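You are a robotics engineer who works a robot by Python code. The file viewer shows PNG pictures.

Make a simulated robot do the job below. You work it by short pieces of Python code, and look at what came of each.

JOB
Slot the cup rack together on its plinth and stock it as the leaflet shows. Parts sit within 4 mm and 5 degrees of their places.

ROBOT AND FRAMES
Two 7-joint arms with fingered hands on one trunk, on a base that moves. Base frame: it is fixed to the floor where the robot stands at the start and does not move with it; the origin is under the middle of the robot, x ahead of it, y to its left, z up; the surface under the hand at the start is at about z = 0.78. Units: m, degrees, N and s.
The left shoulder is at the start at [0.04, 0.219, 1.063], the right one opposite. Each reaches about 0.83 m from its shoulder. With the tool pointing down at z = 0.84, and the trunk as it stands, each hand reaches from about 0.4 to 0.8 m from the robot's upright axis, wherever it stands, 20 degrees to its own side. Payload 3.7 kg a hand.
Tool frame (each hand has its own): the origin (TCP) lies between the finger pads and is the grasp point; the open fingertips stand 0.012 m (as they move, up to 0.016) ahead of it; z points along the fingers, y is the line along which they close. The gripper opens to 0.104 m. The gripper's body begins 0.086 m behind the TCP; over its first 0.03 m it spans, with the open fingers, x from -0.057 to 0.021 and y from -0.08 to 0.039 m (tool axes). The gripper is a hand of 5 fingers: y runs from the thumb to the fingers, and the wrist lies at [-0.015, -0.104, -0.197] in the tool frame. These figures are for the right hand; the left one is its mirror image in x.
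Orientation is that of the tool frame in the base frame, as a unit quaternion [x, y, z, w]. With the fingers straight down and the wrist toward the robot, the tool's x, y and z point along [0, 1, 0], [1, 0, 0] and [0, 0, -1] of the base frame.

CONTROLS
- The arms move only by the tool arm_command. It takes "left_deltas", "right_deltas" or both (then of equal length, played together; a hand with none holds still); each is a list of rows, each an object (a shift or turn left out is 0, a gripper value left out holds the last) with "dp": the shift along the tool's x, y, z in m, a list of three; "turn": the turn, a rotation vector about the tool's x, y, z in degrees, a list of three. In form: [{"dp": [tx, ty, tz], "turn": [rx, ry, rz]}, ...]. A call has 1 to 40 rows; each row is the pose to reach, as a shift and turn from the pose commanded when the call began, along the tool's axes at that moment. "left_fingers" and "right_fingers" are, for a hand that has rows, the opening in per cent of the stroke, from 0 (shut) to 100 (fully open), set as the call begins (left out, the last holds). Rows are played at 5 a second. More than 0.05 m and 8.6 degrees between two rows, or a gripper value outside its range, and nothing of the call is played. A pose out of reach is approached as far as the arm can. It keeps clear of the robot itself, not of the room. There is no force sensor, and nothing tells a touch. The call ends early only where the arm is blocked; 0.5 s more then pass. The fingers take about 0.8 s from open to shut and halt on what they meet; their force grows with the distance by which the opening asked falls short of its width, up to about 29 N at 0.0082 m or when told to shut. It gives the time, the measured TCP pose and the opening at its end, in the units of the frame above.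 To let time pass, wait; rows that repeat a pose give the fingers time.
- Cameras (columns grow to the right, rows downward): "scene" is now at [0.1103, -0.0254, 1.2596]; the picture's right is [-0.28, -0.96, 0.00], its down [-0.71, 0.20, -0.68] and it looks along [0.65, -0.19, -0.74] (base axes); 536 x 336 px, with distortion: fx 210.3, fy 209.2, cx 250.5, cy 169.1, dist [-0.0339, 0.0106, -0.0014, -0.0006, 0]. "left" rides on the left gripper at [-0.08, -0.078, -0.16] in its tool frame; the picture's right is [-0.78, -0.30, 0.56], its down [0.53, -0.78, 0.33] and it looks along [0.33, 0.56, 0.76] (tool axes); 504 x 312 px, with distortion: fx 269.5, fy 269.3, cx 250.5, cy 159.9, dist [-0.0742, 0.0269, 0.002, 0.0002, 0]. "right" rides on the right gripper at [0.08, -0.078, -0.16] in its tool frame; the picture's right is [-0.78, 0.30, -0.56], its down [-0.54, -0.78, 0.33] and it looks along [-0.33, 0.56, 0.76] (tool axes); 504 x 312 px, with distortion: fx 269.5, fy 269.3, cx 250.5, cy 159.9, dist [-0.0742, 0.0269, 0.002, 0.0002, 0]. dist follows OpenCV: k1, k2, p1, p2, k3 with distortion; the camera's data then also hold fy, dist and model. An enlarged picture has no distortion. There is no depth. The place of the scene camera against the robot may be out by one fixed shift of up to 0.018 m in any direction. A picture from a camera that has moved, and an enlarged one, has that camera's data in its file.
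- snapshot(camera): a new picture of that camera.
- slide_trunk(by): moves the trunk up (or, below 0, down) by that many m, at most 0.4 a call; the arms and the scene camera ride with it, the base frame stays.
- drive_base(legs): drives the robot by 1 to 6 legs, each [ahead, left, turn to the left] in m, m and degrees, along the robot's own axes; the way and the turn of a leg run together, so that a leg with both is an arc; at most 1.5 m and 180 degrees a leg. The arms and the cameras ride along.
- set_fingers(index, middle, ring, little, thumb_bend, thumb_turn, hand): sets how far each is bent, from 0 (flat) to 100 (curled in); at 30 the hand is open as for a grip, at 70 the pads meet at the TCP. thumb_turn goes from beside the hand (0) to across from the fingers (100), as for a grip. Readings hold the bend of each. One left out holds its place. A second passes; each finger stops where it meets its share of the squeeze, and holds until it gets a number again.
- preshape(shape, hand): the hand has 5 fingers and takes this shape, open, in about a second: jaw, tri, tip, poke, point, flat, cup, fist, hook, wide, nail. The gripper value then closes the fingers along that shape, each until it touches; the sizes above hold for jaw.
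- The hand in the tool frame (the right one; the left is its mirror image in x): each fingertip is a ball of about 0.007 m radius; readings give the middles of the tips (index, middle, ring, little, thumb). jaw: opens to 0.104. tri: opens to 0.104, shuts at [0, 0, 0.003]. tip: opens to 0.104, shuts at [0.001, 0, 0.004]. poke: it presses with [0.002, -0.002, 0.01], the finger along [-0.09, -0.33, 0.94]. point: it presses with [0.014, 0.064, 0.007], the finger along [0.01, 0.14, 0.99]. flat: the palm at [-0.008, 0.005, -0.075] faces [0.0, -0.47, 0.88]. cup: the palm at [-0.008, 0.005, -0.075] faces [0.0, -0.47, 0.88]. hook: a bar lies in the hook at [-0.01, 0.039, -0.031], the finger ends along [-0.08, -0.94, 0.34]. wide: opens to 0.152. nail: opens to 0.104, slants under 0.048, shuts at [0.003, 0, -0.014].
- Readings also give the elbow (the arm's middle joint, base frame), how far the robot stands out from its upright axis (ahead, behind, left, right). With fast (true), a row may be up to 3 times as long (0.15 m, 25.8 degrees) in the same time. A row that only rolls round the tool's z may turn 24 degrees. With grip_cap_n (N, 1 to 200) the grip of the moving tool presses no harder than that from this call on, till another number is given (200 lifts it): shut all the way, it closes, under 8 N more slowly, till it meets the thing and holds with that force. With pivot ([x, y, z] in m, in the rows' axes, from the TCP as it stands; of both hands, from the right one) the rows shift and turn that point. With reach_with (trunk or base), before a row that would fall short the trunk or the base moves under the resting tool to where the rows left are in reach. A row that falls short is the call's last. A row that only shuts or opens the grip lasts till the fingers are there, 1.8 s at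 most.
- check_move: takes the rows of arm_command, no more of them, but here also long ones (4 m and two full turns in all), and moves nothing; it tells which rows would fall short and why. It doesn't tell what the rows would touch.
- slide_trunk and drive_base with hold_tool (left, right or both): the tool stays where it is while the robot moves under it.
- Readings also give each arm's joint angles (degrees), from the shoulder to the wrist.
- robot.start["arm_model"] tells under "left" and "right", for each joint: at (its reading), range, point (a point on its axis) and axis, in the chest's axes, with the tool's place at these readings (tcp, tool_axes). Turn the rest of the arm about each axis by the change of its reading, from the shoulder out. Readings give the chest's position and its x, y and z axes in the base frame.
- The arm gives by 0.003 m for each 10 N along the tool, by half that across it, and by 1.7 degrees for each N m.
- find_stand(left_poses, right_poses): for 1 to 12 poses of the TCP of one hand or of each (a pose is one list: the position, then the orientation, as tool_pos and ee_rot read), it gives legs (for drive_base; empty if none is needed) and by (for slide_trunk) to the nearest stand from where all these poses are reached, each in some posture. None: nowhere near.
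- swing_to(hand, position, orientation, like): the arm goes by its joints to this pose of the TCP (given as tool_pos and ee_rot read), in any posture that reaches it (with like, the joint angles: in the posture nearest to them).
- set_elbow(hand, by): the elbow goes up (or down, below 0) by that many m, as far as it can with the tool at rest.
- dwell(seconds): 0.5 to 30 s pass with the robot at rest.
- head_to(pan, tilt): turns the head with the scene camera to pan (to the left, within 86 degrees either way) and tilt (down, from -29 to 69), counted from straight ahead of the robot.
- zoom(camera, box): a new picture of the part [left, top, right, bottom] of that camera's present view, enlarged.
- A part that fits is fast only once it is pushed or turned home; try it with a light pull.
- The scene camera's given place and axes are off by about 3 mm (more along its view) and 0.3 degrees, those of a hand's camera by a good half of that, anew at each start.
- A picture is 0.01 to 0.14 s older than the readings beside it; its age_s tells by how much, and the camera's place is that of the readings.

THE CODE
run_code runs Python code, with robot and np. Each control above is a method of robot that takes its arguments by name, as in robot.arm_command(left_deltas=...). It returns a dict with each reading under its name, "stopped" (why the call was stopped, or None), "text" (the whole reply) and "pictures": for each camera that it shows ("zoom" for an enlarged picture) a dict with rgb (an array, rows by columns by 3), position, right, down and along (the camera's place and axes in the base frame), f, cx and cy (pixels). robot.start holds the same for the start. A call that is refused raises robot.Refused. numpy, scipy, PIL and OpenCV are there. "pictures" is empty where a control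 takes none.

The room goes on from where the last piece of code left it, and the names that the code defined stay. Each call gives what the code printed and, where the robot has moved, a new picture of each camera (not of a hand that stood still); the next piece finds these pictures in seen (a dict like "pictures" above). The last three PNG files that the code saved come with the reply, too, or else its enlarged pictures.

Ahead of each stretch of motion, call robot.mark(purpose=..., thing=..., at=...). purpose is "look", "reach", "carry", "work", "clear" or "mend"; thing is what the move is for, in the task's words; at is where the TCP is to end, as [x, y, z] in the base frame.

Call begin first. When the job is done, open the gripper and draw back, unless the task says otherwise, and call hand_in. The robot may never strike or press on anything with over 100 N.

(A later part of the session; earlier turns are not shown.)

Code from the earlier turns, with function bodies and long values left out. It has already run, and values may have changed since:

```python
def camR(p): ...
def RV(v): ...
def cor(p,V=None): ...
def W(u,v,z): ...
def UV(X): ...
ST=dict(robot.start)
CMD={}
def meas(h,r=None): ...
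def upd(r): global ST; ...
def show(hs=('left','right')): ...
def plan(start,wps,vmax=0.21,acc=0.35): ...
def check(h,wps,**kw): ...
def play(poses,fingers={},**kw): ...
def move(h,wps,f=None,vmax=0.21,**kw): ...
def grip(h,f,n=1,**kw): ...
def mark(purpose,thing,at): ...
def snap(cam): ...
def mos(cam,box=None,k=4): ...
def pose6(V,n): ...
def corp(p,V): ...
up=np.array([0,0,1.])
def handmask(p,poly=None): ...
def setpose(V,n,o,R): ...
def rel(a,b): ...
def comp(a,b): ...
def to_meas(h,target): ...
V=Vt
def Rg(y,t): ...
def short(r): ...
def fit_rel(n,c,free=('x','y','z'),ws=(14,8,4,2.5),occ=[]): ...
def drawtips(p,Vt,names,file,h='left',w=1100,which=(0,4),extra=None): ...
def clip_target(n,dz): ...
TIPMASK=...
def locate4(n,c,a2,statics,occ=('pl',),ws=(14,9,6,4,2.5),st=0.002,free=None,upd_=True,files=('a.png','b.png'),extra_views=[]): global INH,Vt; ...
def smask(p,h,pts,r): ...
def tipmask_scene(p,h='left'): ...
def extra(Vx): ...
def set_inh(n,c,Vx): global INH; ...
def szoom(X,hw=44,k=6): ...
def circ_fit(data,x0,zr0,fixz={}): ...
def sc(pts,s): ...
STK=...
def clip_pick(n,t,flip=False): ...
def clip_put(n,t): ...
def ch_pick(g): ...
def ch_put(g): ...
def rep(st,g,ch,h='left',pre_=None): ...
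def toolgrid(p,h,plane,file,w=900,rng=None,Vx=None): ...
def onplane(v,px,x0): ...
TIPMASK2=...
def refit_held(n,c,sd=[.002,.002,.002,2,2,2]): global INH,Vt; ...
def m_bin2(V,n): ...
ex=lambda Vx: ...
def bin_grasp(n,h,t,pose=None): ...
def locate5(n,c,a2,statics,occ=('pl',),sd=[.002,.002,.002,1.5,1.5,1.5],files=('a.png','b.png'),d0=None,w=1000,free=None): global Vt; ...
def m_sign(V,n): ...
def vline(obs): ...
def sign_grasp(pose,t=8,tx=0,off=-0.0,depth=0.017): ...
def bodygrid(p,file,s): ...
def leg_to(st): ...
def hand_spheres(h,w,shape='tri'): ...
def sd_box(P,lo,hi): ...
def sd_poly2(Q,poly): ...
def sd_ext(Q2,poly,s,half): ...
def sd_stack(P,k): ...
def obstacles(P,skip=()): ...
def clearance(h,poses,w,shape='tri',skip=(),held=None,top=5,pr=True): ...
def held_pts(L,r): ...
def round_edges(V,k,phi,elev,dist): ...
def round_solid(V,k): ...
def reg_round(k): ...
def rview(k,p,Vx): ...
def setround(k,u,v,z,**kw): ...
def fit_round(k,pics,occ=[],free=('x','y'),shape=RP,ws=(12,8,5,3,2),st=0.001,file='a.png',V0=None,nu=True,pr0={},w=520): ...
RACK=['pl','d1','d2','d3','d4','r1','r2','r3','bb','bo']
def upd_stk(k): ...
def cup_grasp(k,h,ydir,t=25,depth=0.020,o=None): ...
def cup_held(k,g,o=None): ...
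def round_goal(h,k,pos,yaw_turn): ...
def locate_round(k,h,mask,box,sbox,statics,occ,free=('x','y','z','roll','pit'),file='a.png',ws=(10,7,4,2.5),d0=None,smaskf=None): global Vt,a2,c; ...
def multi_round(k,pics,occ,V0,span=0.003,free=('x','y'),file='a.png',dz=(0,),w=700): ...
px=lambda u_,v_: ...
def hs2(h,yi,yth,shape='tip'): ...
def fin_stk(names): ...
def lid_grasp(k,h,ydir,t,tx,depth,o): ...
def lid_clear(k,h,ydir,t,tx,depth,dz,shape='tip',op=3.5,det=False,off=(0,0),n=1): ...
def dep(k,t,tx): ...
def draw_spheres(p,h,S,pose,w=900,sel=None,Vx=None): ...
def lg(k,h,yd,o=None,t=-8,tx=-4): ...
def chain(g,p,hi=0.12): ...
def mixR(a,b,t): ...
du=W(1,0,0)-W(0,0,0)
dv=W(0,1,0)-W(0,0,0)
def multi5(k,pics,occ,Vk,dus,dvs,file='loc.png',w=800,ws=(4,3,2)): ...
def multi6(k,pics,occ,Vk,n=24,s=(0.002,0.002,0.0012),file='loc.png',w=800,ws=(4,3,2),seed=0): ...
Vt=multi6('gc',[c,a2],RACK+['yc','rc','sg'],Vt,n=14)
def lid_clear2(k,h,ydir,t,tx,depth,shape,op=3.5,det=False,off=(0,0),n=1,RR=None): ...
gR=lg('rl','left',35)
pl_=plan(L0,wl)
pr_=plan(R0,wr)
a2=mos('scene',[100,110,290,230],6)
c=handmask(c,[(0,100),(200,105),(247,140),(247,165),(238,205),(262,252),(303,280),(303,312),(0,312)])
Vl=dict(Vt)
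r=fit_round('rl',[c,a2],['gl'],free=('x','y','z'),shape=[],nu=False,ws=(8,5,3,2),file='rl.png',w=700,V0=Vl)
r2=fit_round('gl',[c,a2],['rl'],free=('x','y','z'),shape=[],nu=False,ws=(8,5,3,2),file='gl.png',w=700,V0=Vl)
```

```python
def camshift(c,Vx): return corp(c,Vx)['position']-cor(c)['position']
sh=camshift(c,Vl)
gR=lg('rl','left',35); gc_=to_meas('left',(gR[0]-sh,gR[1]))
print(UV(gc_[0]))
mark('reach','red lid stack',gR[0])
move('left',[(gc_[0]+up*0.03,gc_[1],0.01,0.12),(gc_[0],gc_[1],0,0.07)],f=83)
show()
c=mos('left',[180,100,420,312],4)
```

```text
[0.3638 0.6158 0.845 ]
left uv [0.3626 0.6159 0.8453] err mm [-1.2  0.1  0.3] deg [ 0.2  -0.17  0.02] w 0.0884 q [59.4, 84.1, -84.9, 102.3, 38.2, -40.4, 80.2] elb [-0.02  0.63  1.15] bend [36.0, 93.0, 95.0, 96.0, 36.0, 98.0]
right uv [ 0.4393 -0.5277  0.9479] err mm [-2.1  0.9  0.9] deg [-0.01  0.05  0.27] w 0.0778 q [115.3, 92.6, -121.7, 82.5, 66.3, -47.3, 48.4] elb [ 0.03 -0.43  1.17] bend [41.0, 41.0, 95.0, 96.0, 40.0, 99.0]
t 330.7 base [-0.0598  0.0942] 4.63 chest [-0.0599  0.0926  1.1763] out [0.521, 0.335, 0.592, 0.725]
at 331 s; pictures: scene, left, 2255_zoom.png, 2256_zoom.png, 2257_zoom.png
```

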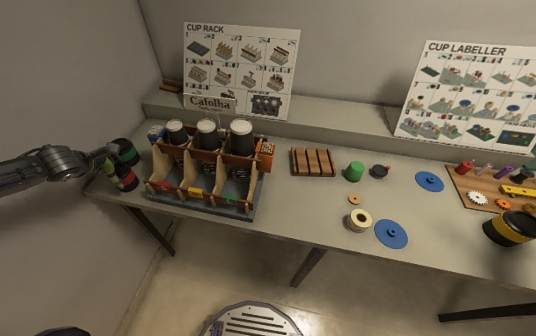

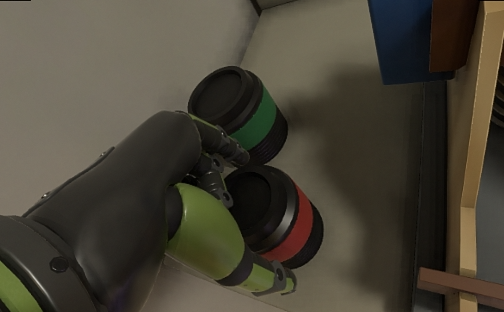

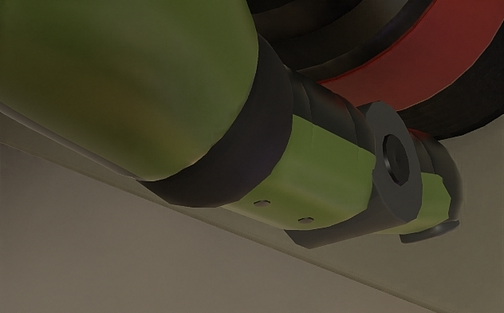

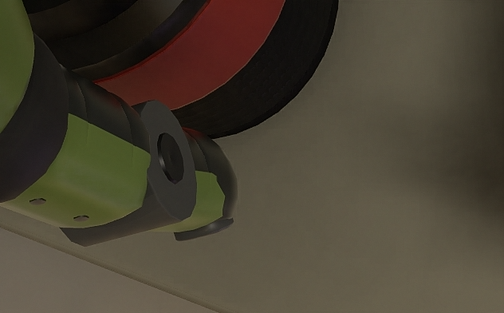

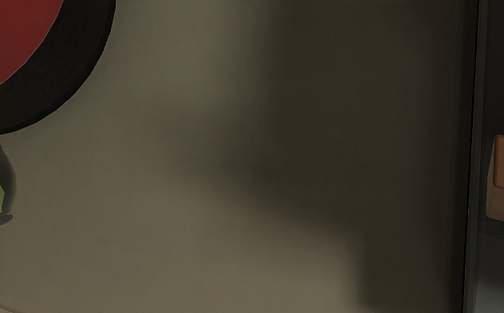

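```python
LIDMASK=[(-50,215),(100,148),(165,108),(197,112),(231,138),(257,160),(252,172),(228,178),(236,205),(250,248),(285,258),(300,272),(298,297),(250,300),(165,283),(150,330),(-50,330)]
c=handmask(c,LIDMASK)
r=fit_round('rl',[c],['gl'],free=('x','y','z'),shape=[],nu=False,ws=(10,7,4,2),file='rl0.png',w=600)
o,R=pose6(r,'rl'); m=meas('left'); pin=(o+up*(0.0826-dep('rl',-8,-4))-m[0])@m[1]; print('axis at pinch height, tool frame',(pin*1000).round(1))
assert abs(pin[0])<0.003 and abs(pin[1])<0.004
grip('left',0,grip_cap_n=8); show(); print(ST['left_fingertips'])
c=handmask(mos('left',[180,100,420,312],4),LIDMASK)
r=fit_round('rl',[c],['gl'],free=('x','y','z','roll','pit'),shape=[],nu=False,ws=(10,7,4,2),file='rl.png',w=600,V0=r)
```

```text
[(138, 0.82)]
rl [0.3636 0.6166 0.7791] yaw 0.0 roll 0.0 pit 0.0
axis at pinch height, tool frame [0.2 1.1 1.8]
left uv [0.3626 0.616  0.8456] err mm [-1.2  0.2  0.6] deg [ 0.2  -0.17  0.02] w 0.0654 q [59.5, 84.1, -84.9, 102.3, 38.3, -40.4, 80.2] elb [-0.02  0.63  1.15] bend [46.0, 94.0, 96.0, 97.0, 44.0, 100.0]
right uv [ 0.4393 -0.5276  0.9479] err mm [-2.2  1.   0.9] deg [-0.01  0.05  0.27] w 0.0778 q [115.3, 92.6, -121.7, 82.5, 66.3, -47.3, 48.4] elb [ 0.03 -0.43  1.17] bend [41.0, 41.0, 95.0, 96.0, 40.0, 99.0]
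t 332.4 base [-0.0598  0.0942] 4.63 chest [-0.0598  0.0926  1.1763] out [0.516, 0.335, 0.592, 0.725]
[[-0.0003, 0.0371, 0.0038], [0.0087, -0.0043, -0.0486], [0.0255, -0.0078, -0.0572], [0.0363, -0.0086, -0.063], [-0.0002, -0.0399, 0.0037]]
[(140, 0.81)]
rl [0.3629 0.6165 0.7786] yaw 0.0 roll -0.07 pit 0.0
at 332 s; pictures: scene, left, rl0.png, rl.png
```

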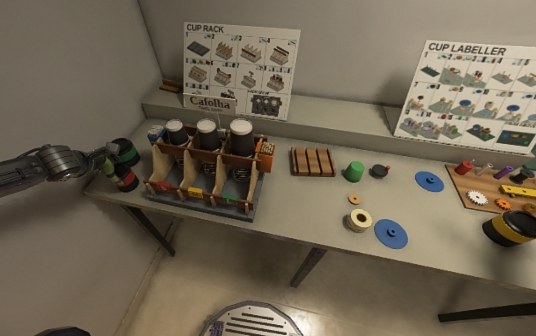

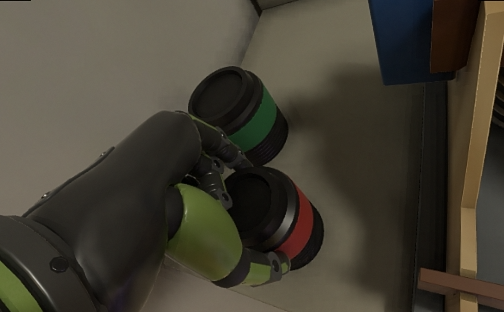

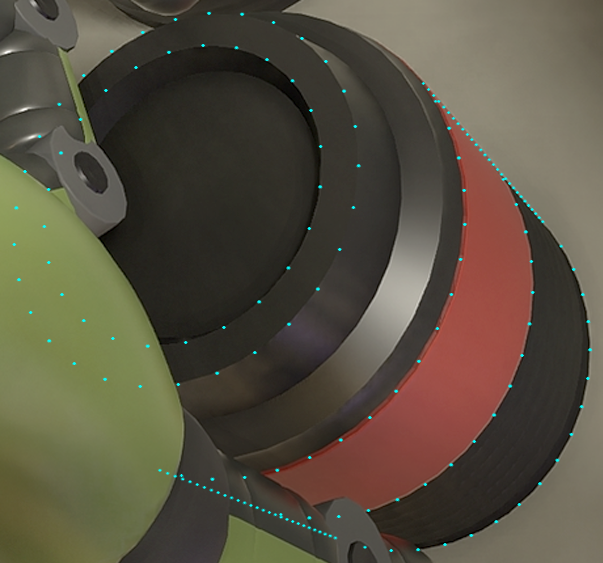

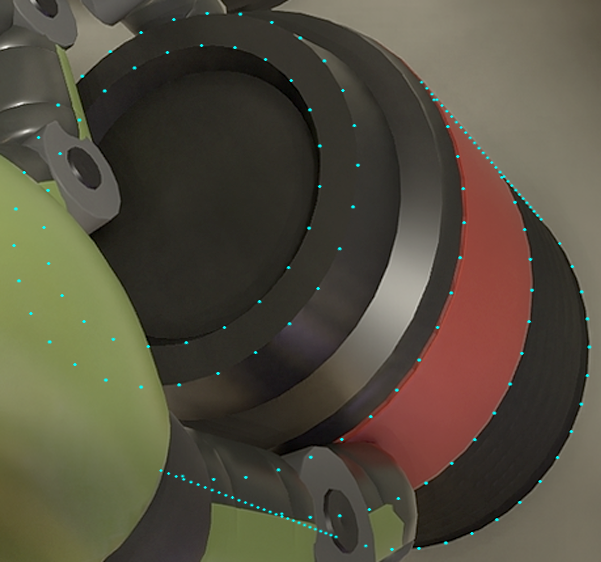

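```python
setpose(V,'rl',*pose6(r,'rl')); INH=rel(meas('left'),pose6(V,'rl')); print(INH[0])
def lid_held(k,g):
    o,R=pose6(V,k); RR=V[k+'_R']; L=[]
    for z,r_ in [(0,RR),(0.017,RR),(0.035,RR),(0.052,RR),(0.069,RR),(0.0826,V[k+'_rt'])]:
        L+=[o+R@[r_*np.cos(a),r_*np.sin(a),z] for a in np.linspace(0,2*np.pi,32,endpoint=False)]
    return np.c_[(np.array(L)-g[0])@g[1],np.zeros(len(L))]
held=lid_held('rl',meas('left'))
gP=round_goal('left','rl',W(0.388,0.4437,0.804),12); g0=CMD['left']
w2=[(g0[0]+up*0.135,g0[1],0.04,0.15),(gP[0]+up*0.135-0.015*du+0.02*dv,gP[1],0.03),(gP[0]+up*0.075,gP[1],0,0.1)]
ps=plan(g0,w2); print(len(ps))
clearance('left',[g0]+ps,0.0654,'tip',skip=('rl',),held=held,top=6); check('left',w2+[(gP[0],gP[1])])
clearance('left',[ps[-1],gP],0.0654,'tip',skip=('rl',),held=held,top=6)
```

```text
[ 0.0096 -0.0046  0.0661]
14
[(-1.2, 'table', 'row 0.0', 'held'), (9.0, 'r2', 'row 14.0', 'held'), (9.6, 'd1', 'row 12.0', 'held'), (12.6, 'd2', 'row 14.0', 'held'), (15.0, 'cr', 'row 14.0', 'held'), (21.8, 'r1', 'row 14.0', 'held')]
17 every row is in reach
left fingertips at the last pose, as now bent (base frame): [[0.548, 0.304, 0.869], [0.5, 0.297, 0.917], [0.489, 0.311, 0.922], [0.482, 0.32, 0.927], [0.479, 0.268, 0.864]]
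[(0.0, 'plinth', 'row 1.0', 'held'), (1.3, 'r2', 'row 0.7', (-6, 48, -25)), (5.1, 'd1', 'row 1.0', (-6, 48, -38)), (7.6, 'd2', 'row 1.0', (0, -40, 4)), (7.8, 'cr', 'row 0.3', 'held'), (10.1, 'r1', 'row 1.0', (0, -40, 4))]
at 332 s; pictures: scene
```

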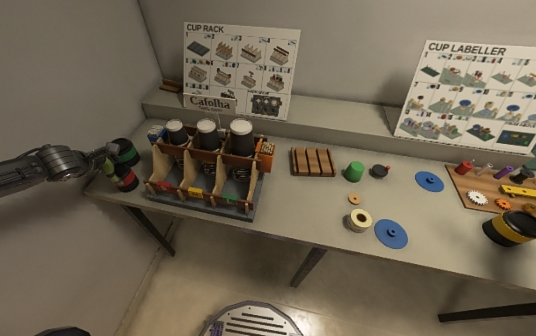

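```python
mark('carry','red lid stack',gP[0])
move('left',w2,grip_cap_n=8); show()
def locate_lid(k,h,box,sbox,occ,mask,d0=None,n=10):
    global c,a2,Vt
    setpose(V,k,*comp(meas(h),INH))
    c=handmask(mos(h,box,4),mask); a2=sbox if isinstance(sbox,dict) else mos('scene',sbox,6); a2=tipmask_scene(a2,h)
    locate5(None,c,a2,RACK,occ=tuple(occ)+(k,),files=('a.png',),d0=d0)
    A=(cor(c)['position'],camR(cor(c))); B=(corp(c,Vt)['position'],camR(corp(c,Vt))); setpose(Vt,k,*comp(B,rel(A,pose6(V,k))))
    Vt=fit_round(k,[c,a2],RACK+list(occ),free=('x','y','z','roll','pit'),shape=[],nu=False,ws=(10,7,4,2.5),file='loc.png',w=700,V0=Vt)
    setpose(V,k,*pose6(Vt,k)); set_inh(k,c,Vt); o,R=pose6(V,k); print('top',UV(o+R[:,2]*V[k+'_H']),'INH',INH[0])
OCC=['yc','rc','gc','sg','cr','cy','cg']
locate_lid('rl','left',[200,0,504,312],[120,110,290,230],OCC,LIDMASK)
```

```text
left uv [0.3864 0.4436 0.9449] err mm [-2.6  0.7 -0.5] deg [ 0.15 -0.16 -0.3 ] w 0.0617 q [74.5, 65.5, -81.7, 123.6, 39.5, -89.2, 103.4] elb [0.08 0.61 1.14] bend [46.0, 100.0, 100.0, 100.0, 45.0, 100.0]
right uv [ 0.441  -0.5273  0.9466] err mm [-0.5  1.3 -0.4] deg [-0.08  0.14  0.27] w 0.0778 q [115.1, 92.6, -121.6, 82.5, 66.3, -47.2, 48.5] elb [ 0.03 -0.44  1.17] bend [41.0, 41.0, 95.0, 96.0, 40.0, 99.0]
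t 336.3 base [-0.0598  0.0942] 4.63 chest [-0.0584  0.0921  1.1774] out [0.52, 0.334, 0.566, 0.725]
[('left', 'pl', 32, 0.91), ('left', 'd1', 18, 0.94), ('left', 'd2', 204, 0.88), ('left', 'd3', 3, 1.0), ('left', 'r1', 13, 1.0), ('left', 'r2', 75, 0.89), ('left', 'r3', 33, 0.85), ('left', 'bb', 53, 0.51), ('scene', 'pl', 122, 0.68), ('scene', 'd1', 43, 0.91), ('scene', 'd2', 90, 0.81), ('scene', 'd3', 91, 0.91), ('scene', 'd4', 86, 0.83), ('scene', 'r1', 108, 0.93), ('scene', 'r2', 109, 0.92), ('scene', 'r3', 32, 0.94), ('scene', 'bb', 23, 0.65), ('scene', 'bo', 45, 0.73)]
left shift [ 0.6 -0.2  0.4] [-0.03 -0.05  0.03]
scene shift [-0.5  0.5 -0.4] [-0.03 -0.    0.03]
[(131, 0.79), (70, 0.73)]
rl [0.3863 0.4425 0.8777] yaw 11.71 roll -0.35 pit -0.62
top [0.3853 0.4428 0.9603] INH [ 0.0096 -0.0064  0.0667]
at 336 s; pictures: scene, left, a.png, loc.png
```

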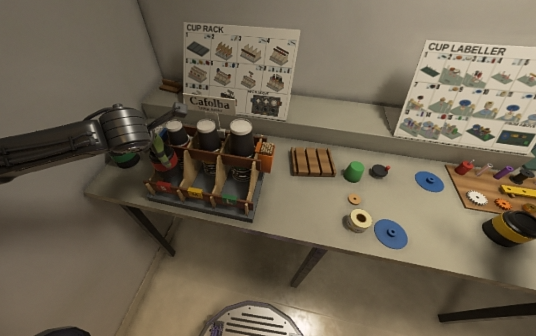

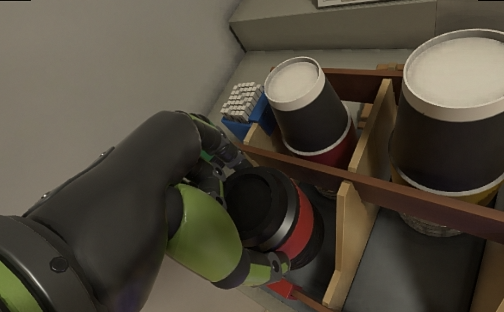

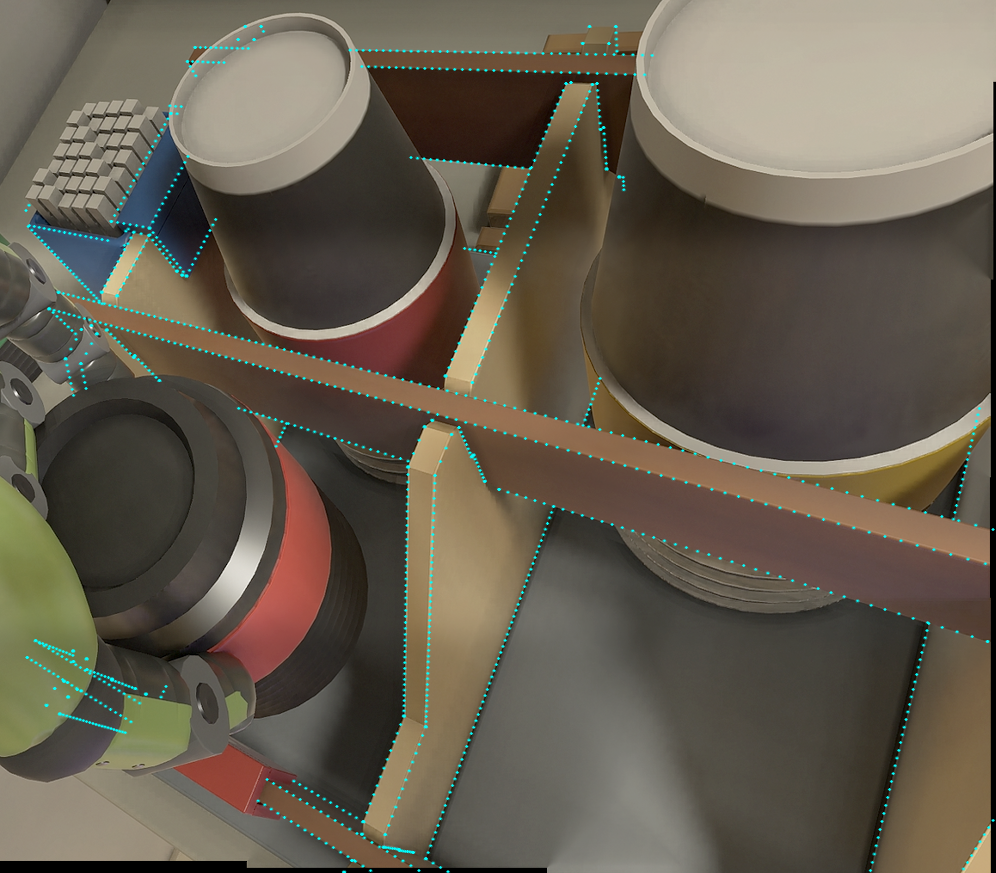

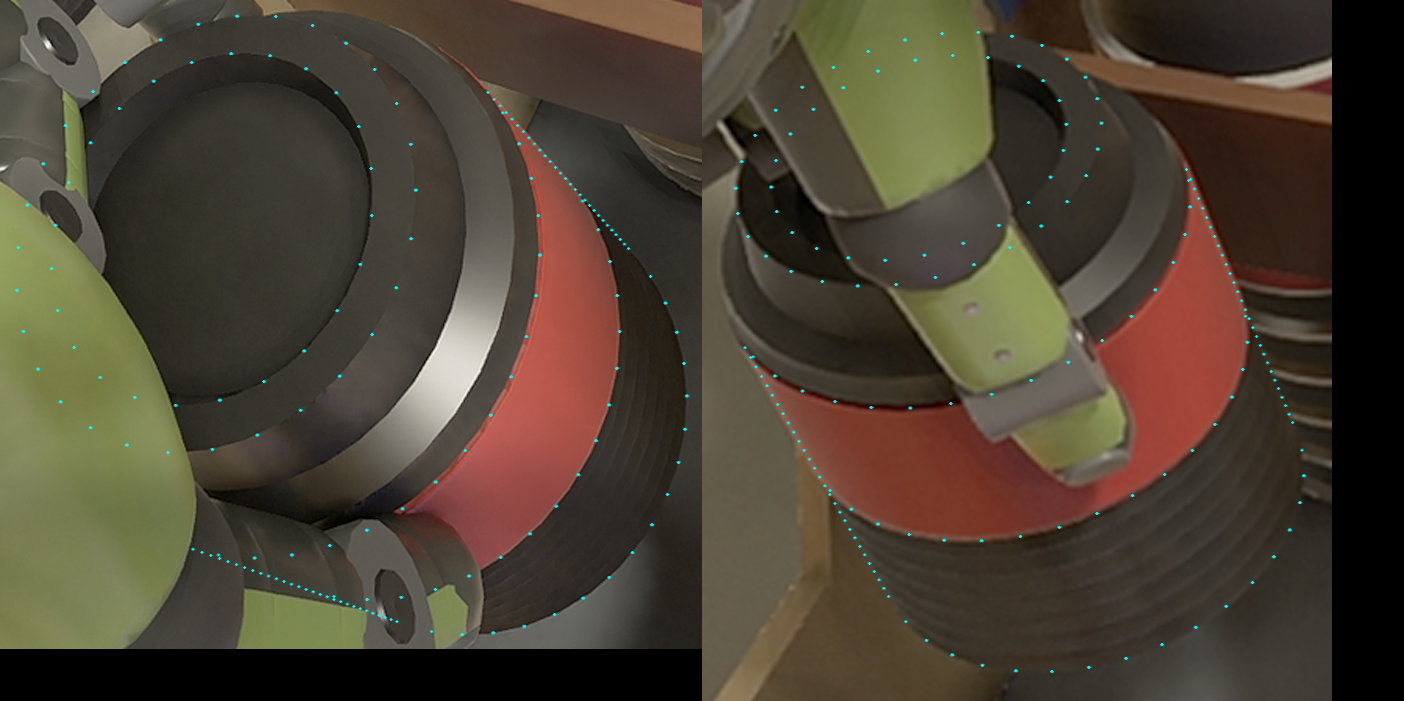

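```python
gP=round_goal('left','rl',W(0.3876,0.4433,0.804),0)
print(UV(gP[0])-UV(CMD['left'][0]))
move('left',[(gP[0]+up*0.06-0.001*du,gP[1],0.01,0.06),(gP[0]+up*0.012,gP[1],0.004,0.08),(gP[0]+up*0.0005,gP[1],0,0.03)]); show()
locate_lid('rl','left',[200,0,504,312],[120,110,290,230],OCC,LIDMASK); print(ST['left_fingertips'])
```

```text
[ 0.0021  0.0005 -0.0737]
left uv [0.3901 0.443  0.8722] err mm [-1.  -0.4  0. ] deg [-0.17 -0.11 -0.26] w 0.0617 q [68.2, 62.9, -87.8, 118.6, 31.1, -82.5, 108.6] elb [0.09 0.6  1.12] bend [46.0, 100.0, 100.0, 100.0, 45.0, 100.0]
right uv [ 0.441  -0.5273  0.9465] err mm [-0.5  1.3 -0.5] deg [-0.08  0.14  0.27] w 0.0778 q [115.2, 92.6, -121.5, 82.6, 66.3, -47.4, 48.3] elb [ 0.03 -0.44  1.17] bend [41.0, 41.0, 95.0, 96.0, 40.0, 99.0]
t 338.3 base [-0.0598  0.0942] 4.63 chest [-0.0583  0.0913  1.1753] out [0.523, 0.335, 0.557, 0.726]
[('left', 'pl', 28, 1.0), ('left', 'd1', 13, 0.85), ('left', 'd2', 210, 0.88), ('left', 'r1', 4, 0.5), ('left', 'r2', 49, 0.96), ('left', 'r3', 7, 0.86), ('left', 'bb', 44, 0.5), ('scene', 'pl', 121, 0.69), ('scene', 'd1', 41, 0.9), ('scene', 'd2', 78, 0.82), ('scene', 'd3', 91, 0.9), ('scene', 'd4', 86, 0.8), ('scene', 'r1', 109, 0.92), ('scene', 'r2', 113, 0.9), ('scene', 'r3', 30, 0.9), ('scene', 'bb', 33, 0.42), ('scene', 'bo', 45, 0.78)]
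left shift [-0.1 -1.1 -1.1] [ 0.03 -0.06 -0.01]
scene shift [-0.6  0.4 -0.6] [-0.02 -0.01  0.03]
[(90, 0.7), (42, 0.79)]
rl [0.389  0.442  0.8048] yaw 11.7 roll -0.45 pit -0.25
top [0.3885 0.4425 0.8875] INH [ 0.0096 -0.0054  0.0655]
[[0.0, 0.0369, 0.0036], [0.0096, -0.0031, -0.059], [0.0248, -0.0044, -0.065], [0.037, -0.0046, -0.071], [-0.0002, -0.0399, 0.0037]]
at 338 s; pictures: scene, left, a.png, loc.png
```

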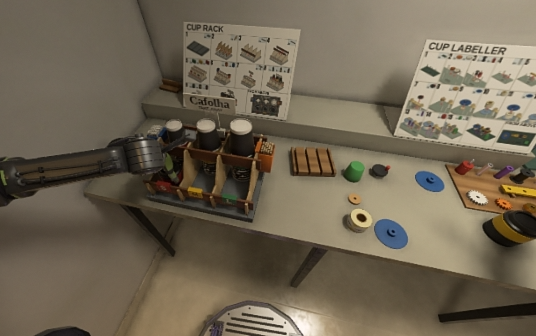

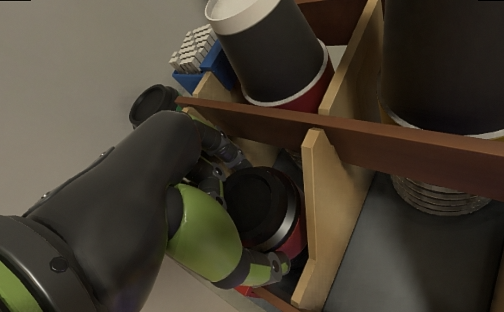

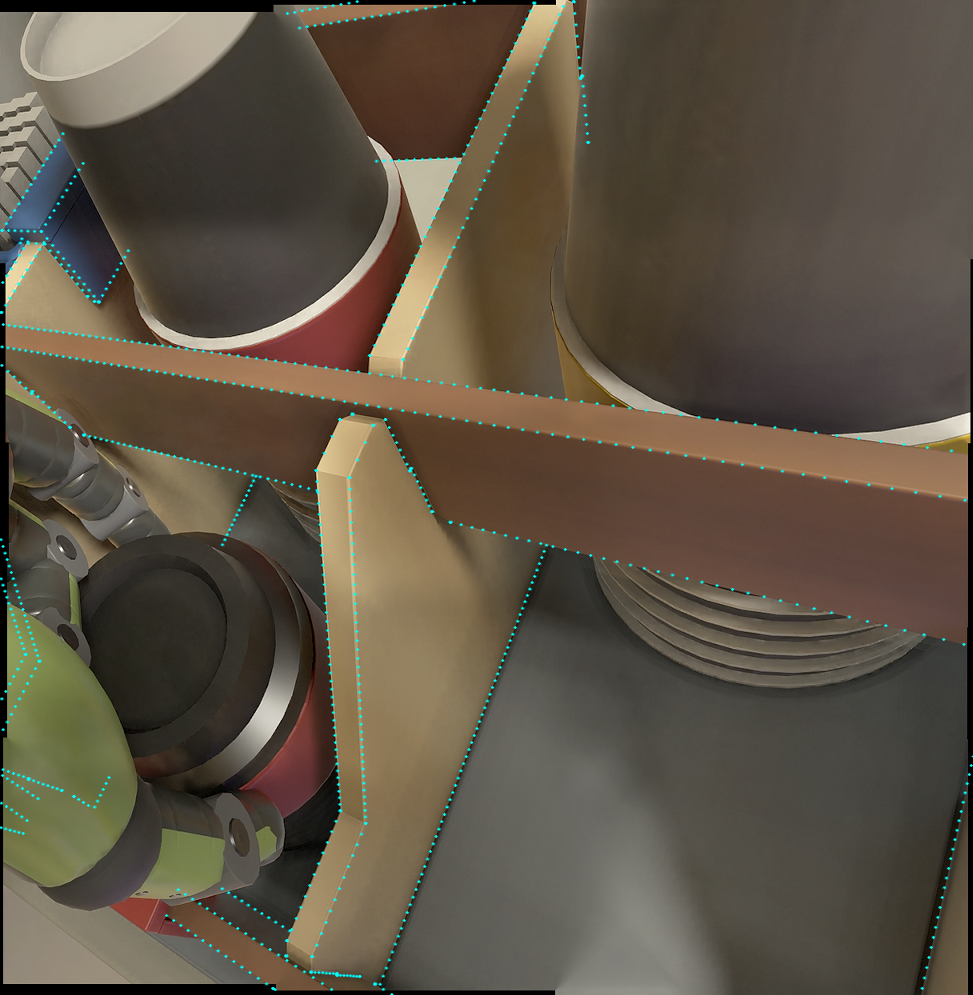

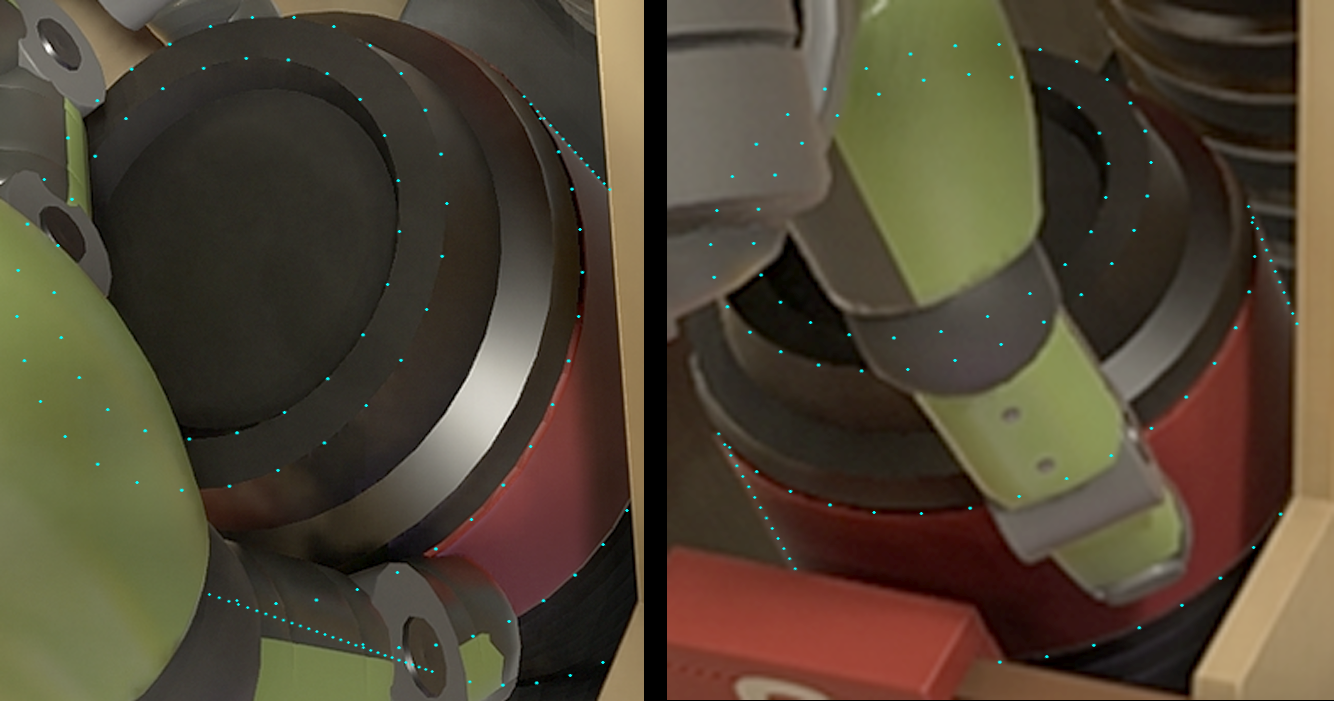

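```python
g=CMD['left']; g=(g[0]-0.001*du+0.0013*dv-0.0015*up,g[1])
move('left',[(g[0],g[1],0,0.02)])
mark('clear','red lid stack',g[0]+up*0.1)
grip('left',66); print(ST['left_gripper_width'],ST['left_fingertips'])
yh=g[1][:,1]*[1,1,0]; yh/=np.linalg.norm(yh)
cr_=mos('left',[200,60,400,312],4)
m=meas('left'); S_=ST['left_fingertips']
o,R=pose6(V,'rl')
print('lid axis in tool',((o+up*0.065-m[0])@m[1]*1000).round(1))
```

```text
0.0679 [[0.0001, 0.0411, 0.0041], [0.0092, -0.0046, -0.0519], [0.0251, -0.0065, -0.0611], [0.0369, -0.0077, -0.0663], [-0.0002, -0.0419, 0.0032]]
lid axis in tool [-1.8 -1.1  0.8]
at 340 s; pictures: scene, left, 2334_zoom.png, 2335_zoom.png, 2336_zoom.png
```

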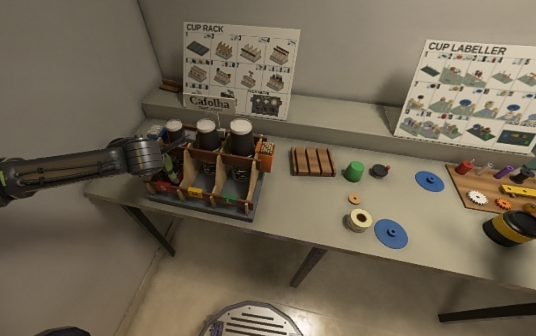

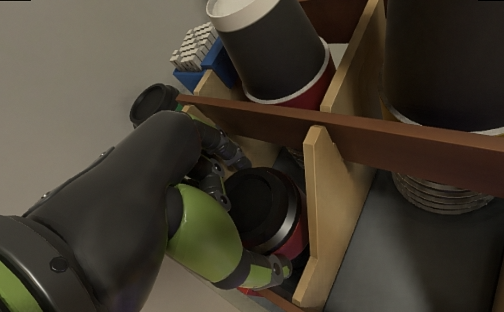

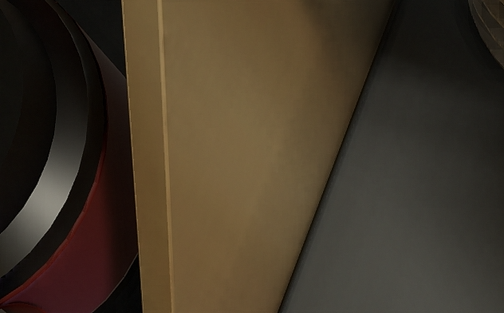

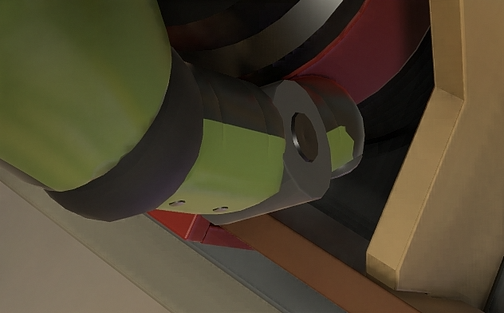

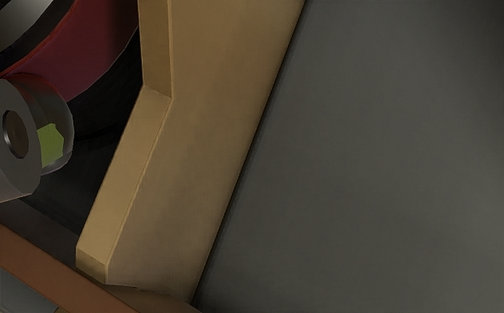

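```python
g=CMD['left']
ps=[g]+plan(g,[(g[0]+up*0.016-0.0005*yh,g[1],0.005,0.05),(g[0]+up*0.04-0.004*yh,g[1],0.01,0.1),(g[0]+up*0.085-0.008*yh,g[1],0,0.12)])
play({'left':ps},{'left':72}); show(); print(ST['left_fingertips'])
OPENTIP=[(-50,215),(100,148),(165,108),(197,112),(231,136),(255,156),(252,170),(232,178),(238,205),(250,248),(287,260),(302,274),(298,297),(250,300),(165,283),(150,330),(-50,330)]
c=handmask(mos('left',[200,0,504,312],4),OPENTIP); a2=tipmask_scene(mos('scene',[120,110,290,230],6),'left')
o,R=pose6(V,'rl'); setpose(V,'rl',W(0.388,0.4433,0.8032),RV(np.degrees(np.cross(R[:,2],up)))@R)
locate5(None,c,a2,RACK,occ=tuple(OCC)+('rl',),files=('a.png',))
Vt=fit_round('rl',[c,a2],RACK+OCC,free=('x','y','z'),shape=[],nu=False,ws=(10,7,4,2.5),file='loc.png',w=700,V0=Vt)
```

```text
left uv [0.3832 0.4402 0.9561] err mm [-1.6  1.4  0.4] deg [-0.17 -0.11 -0.26] w 0.0738 q [75.8, 65.1, -80.3, 124.3, 41.9, -91.8, 102.5] elb [0.08 0.61 1.14] bend [41.0, 93.0, 95.0, 96.0, 42.0, 99.0]
right uv [ 0.441  -0.5273  0.9465] err mm [-0.5  1.3 -0.5] deg [-0.08  0.14  0.27] w 0.0778 q [115.2, 92.6, -121.5, 82.6, 66.3, -47.4, 48.3] elb [ 0.04 -0.44  1.17] bend [41.0, 41.0, 95.0, 96.0, 40.0, 99.0]
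t 342.2 base [-0.0598  0.0942] 4.63 chest [-0.0583  0.0913  1.1753] out [0.518, 0.335, 0.565, 0.726]
[[0.0003, 0.0437, 0.0048], [0.0088, -0.0041, -0.0467], [0.0248, -0.007, -0.0552], [0.0354, -0.0081, -0.0628], [0.0003, -0.0445, 0.0026]]
[('left', 'pl', 39, 0.92), ('left', 'd1', 73, 0.97), ('left', 'd2', 200, 0.91), ('left', 'd3', 23, 0.7), ('left', 'r1', 21, 0.95), ('left', 'r2', 95, 0.87), ('left', 'r3', 31, 0.81), ('left', 'bb', 52, 0.48), ('scene', 'pl', 122, 0.7), ('scene', 'd1', 56, 0.96), ('scene', 'd2', 90, 0.89), ('scene', 'd3', 92, 0.89), ('scene', 'd4', 86, 0.79), ('scene', 'r1', 109, 0.94), ('scene', 'r2', 113, 0.94), ('scene', 'r3', 31, 0.9), ('scene', 'bb', 20, 0.45), ('scene', 'bo', 44, 0.75)]
left shift [-0.6  0.   0.5] [ 0.04 -0.05 -0.01]
scene shift [-0.7  0.5 -0.5] [-0.03 -0.01  0.02]
[(148, 0.76), (67, 0.78)]
rl [0.3871 0.4429 0.8036] yaw 11.7 roll -0.0 pit -0.0
at 342 s; pictures: scene, left, a.png, loc.png
```

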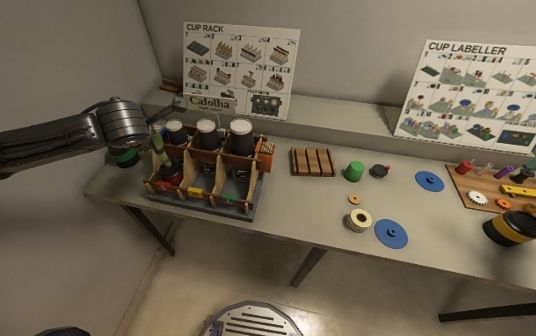

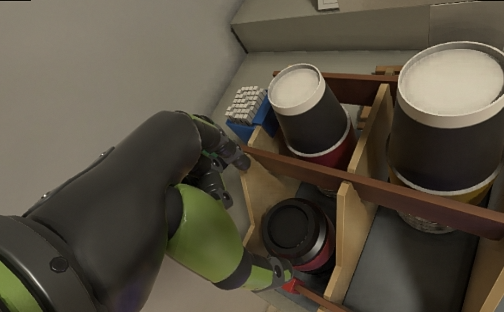

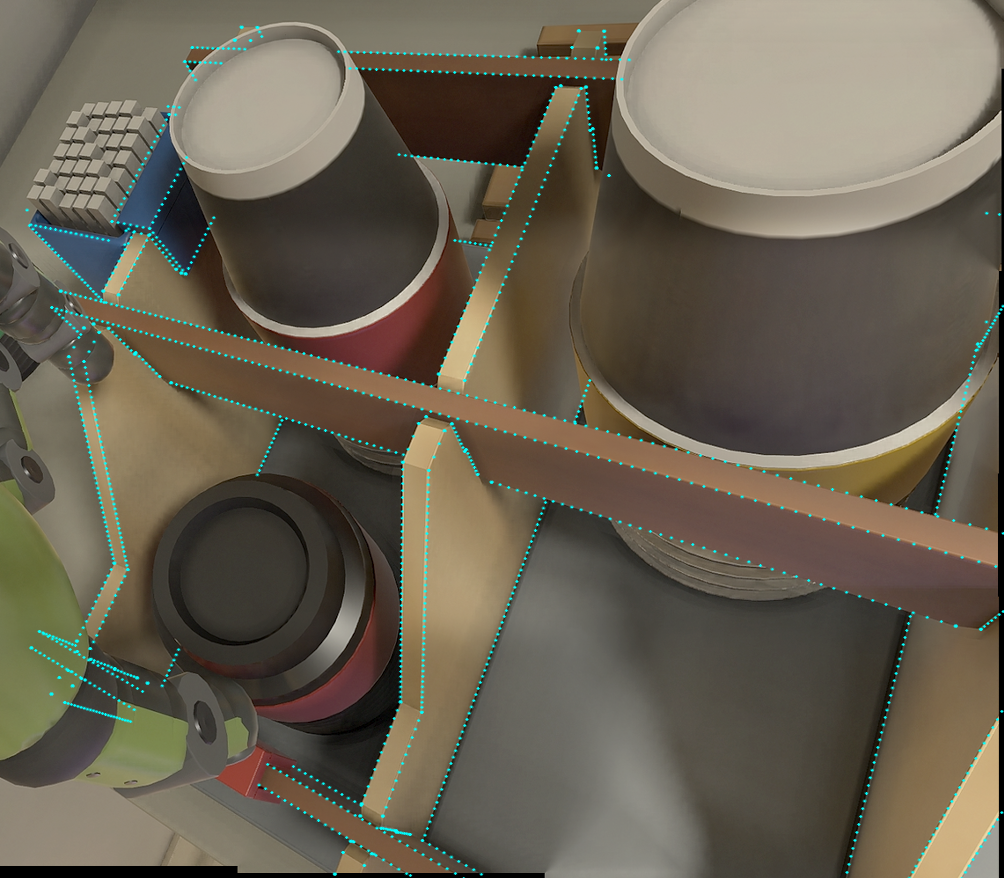

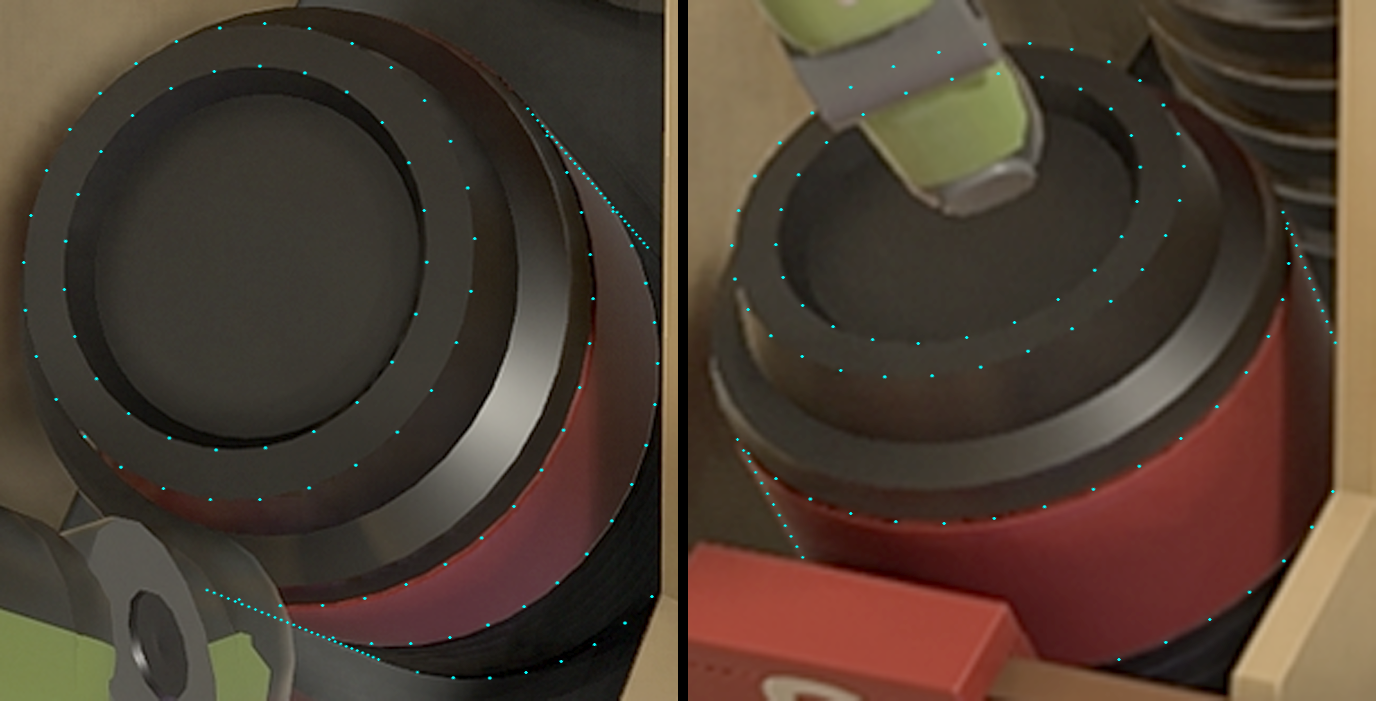

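```python
setpose(V,'rl',*pose6(Vt,'rl')); upd_stk('rl'); STKsave=dict(STK)
gG=lg('gl','left',45); g0=CMD['left']
w1=[(W(0.375,0.52,0.975),gG[1],0.04),(W(0.43,0.665,0.96),gG[1],0.03),(gG[0]+up*0.06,gG[1],0,0.12)]
ps=plan(g0,w1); print(len(ps))
clearance('left',[g0]+ps,0.1017,'tip',top=6); clearance('left',[ps[-1],gG],0.1017,'tip',top=6)
check('left',w1+[(gG[0],gG[1])])
```

```text
11
[(18.8, 'lwall', 'row 11.0', (49, 22, -80)), (18.9, 'r2', 'row 0.0', (-1, 58, 4)), (19.4, 'd1', 'row 0.7', (-1, 58, 4)), (27.6, 'bb', 'row 1.3', (-1, 58, 4)), (32.7, 'rc', 'row 0.0', (-4, 65, -13)), (35.0, 'gl', 'row 11.0', (0, -58, 4))]
[(6.7, 'gl', 'row 1.0', (0, -58, 4)), (18.8, 'lwall', 'row 0.0', (49, 22, -80)), (48.4, 'table', 'row 1.0', (0, -58, 4)), (55.1, 'bb', 'row 1.0', (-80, -84, -166)), (82.0, 'r2', 'row 1.0', (-80, -84, -166)), (91.6, 'd1', 'row 1.0', (-80, -84, -166))]
15 every row is in reach
left fingertips at the last pose, as now bent (base frame): [[0.703, 0.508, 0.844], [0.65, 0.5, 0.89], [0.64, 0.514, 0.895], [0.633, 0.524, 0.9], [0.623, 0.469, 0.839]]
at 342 s; pictures: scene
```

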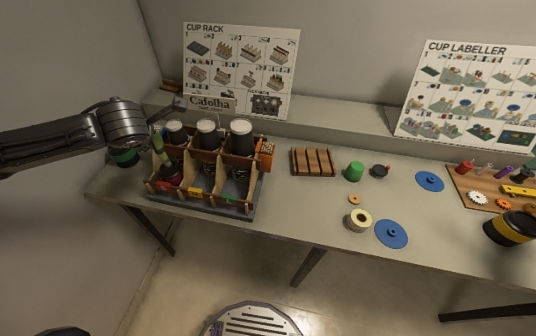

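```python
mark('reach','green lid stack',gG[0])
move('left',w1,f=100); show()
FULLTIP=[(-50,215),(100,148),(165,108),(197,112),(225,125),(248,142),(246,162),(228,168),(238,205),(250,248),(290,275),(304,292),(300,312),(250,312),(165,283),(150,330),(-50,330)]
c=handmask(mos('left',[200,100,420,312],4),FULLTIP)
r=fit_round('gl',[c],[],free=('x','y','z'),shape=[],nu=False,ws=(10,7,4,2),file='gl0.png',w=600)
```

```text
left uv [0.4594 0.6853 0.903 ] err mm [-2.1  1.4 -1.9] deg [ 0.02  0.18 -0.  ] w 0.0992 q [74.0, 69.9, -83.8, 75.7, 55.4, -49.2, 63.0] elb [0.06 0.62 1.14] bend [30.0, 93.0, 95.0, 96.0, 33.0, 97.0]
right uv [ 0.4393 -0.5267  0.9478] err mm [-2.1  1.8  0.8] deg [-0.11 -0.02  0.26] w 0.0778 q [115.4, 92.7, -121.3, 82.7, 66.3, -47.7, 48.2] elb [ 0.03 -0.44  1.17] bend [41.0, 41.0, 95.0, 96.0, 40.0, 99.0]
t 344.8 base [-0.0598  0.0942] 4.63 chest [-0.0582  0.0915  1.1735] out [0.626, 0.336, 0.612, 0.725]
[(224, 0.86)]
gl [0.4621 0.6837 0.7787] yaw 0.0 roll 0.0 pit 0.0
at 345 s; pictures: scene, left, gl0.png
```

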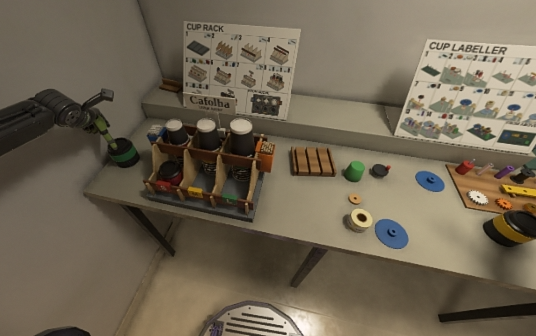

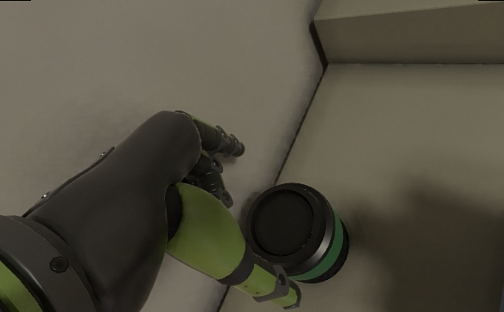

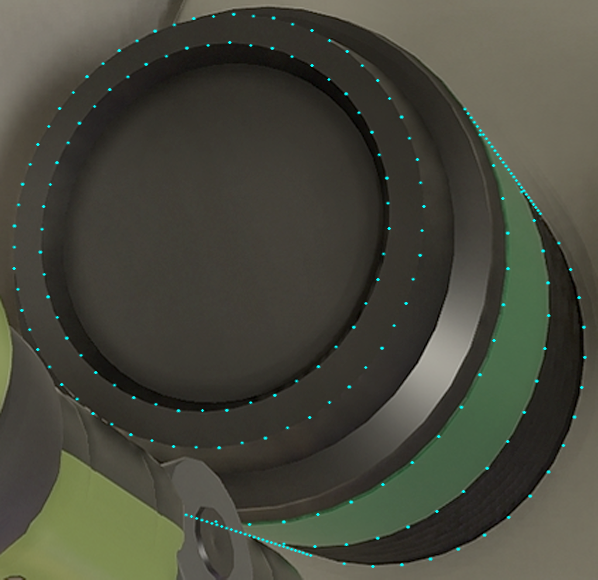

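```python
setpose(V,'gl',*pose6(r,'gl'))
gG=lid_grasp('gl','left',45,-8,-4,dep('gl',-8,-4)+0.001,pose6(V,'gl')[0]); gc_=to_meas('left',gG)
move('left',[(gc_[0]+up*0.035,gc_[1],0.01,0.08),(gc_[0]-up*0.0008,gc_[1],0,0.06)])
c=handmask(mos('left',[200,100,420,312],4),FULLTIP)
r=fit_round('gl',[c],[],free=('x','y','z'),shape=[],nu=False,ws=(10,7,4,2),file='gl0.png',w=600)
o,R=pose6(r,'gl'); m=meas('left'); pin=(o+up*(0.0826-dep('gl',-8,-4))-m[0])@m[1]; print('axis at pinch height, tool frame',(pin*1000).round(1))
assert abs(pin[0])<0.003 and abs(pin[1])<0.004 and 0<pin[2]<0.005
grip('left',0,grip_cap_n=8); show(); print(ST['left_fingertips'])
GMASK=[(-50,215),(100,148),(165,108),(197,112),(231,134),(255,152),(252,170),(230,176),(238,205),(250,248),(287,262),(302,276),(298,300),(250,302),(165,283),(150,330),(-50,330)]
c=handmask(mos('left',[200,100,420,312],4),GMASK)
r=fit_round('gl',[c],[],free=('x','y','z','roll','pit'),shape=[],nu=False,ws=(10,7,4,2),file='gl.png',w=600,V0=r)
```

```text
[(178, 0.91)]
gl [0.4614 0.6825 0.7784] yaw 0.0 roll 0.0 pit 0.0
axis at pinch height, tool frame [ 0.2 -1.1  3.2]
left uv [0.4616 0.6835 0.8458] err mm [-1.6  1.4 -0.8] deg [ 0.08 -0.02 -0.06] w 0.0822 q [67.3, 66.7, -84.6, 71.6, 50.8, -42.3, 68.3] elb [0.07 0.61 1.12] bend [38.0, 96.0, 98.0, 99.0, 40.0, 99.0]
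right uv [ 0.4394 -0.5267  0.9477] err mm [-2.1  1.9  0.7] deg [-0.11 -0.02  0.26] w 0.0778 q [115.4, 92.7, -121.3, 82.6, 66.3, -47.7, 48.2] elb [ 0.03 -0.44  1.17] bend [41.0, 41.0, 95.0, 96.0, 40.0, 99.0]
t 347.9 base [-0.0598  0.0942] 4.63 chest [-0.0582  0.0915  1.1735] out [0.62, 0.336, 0.61, 0.725]
[[0.0002, 0.0475, 0.005], [0.0086, -0.0042, -0.0524], [0.0242, -0.0061, -0.06], [0.0357, -0.008, -0.0655], [-0.0003, -0.0459, 0.0027]]
[(160, 0.93)]
gl [0.4613 0.683  0.7786] yaw 0.0 roll 0.08 pit 0.05
at 348 s; pictures: scene, left, gl0.png, gl.png
```

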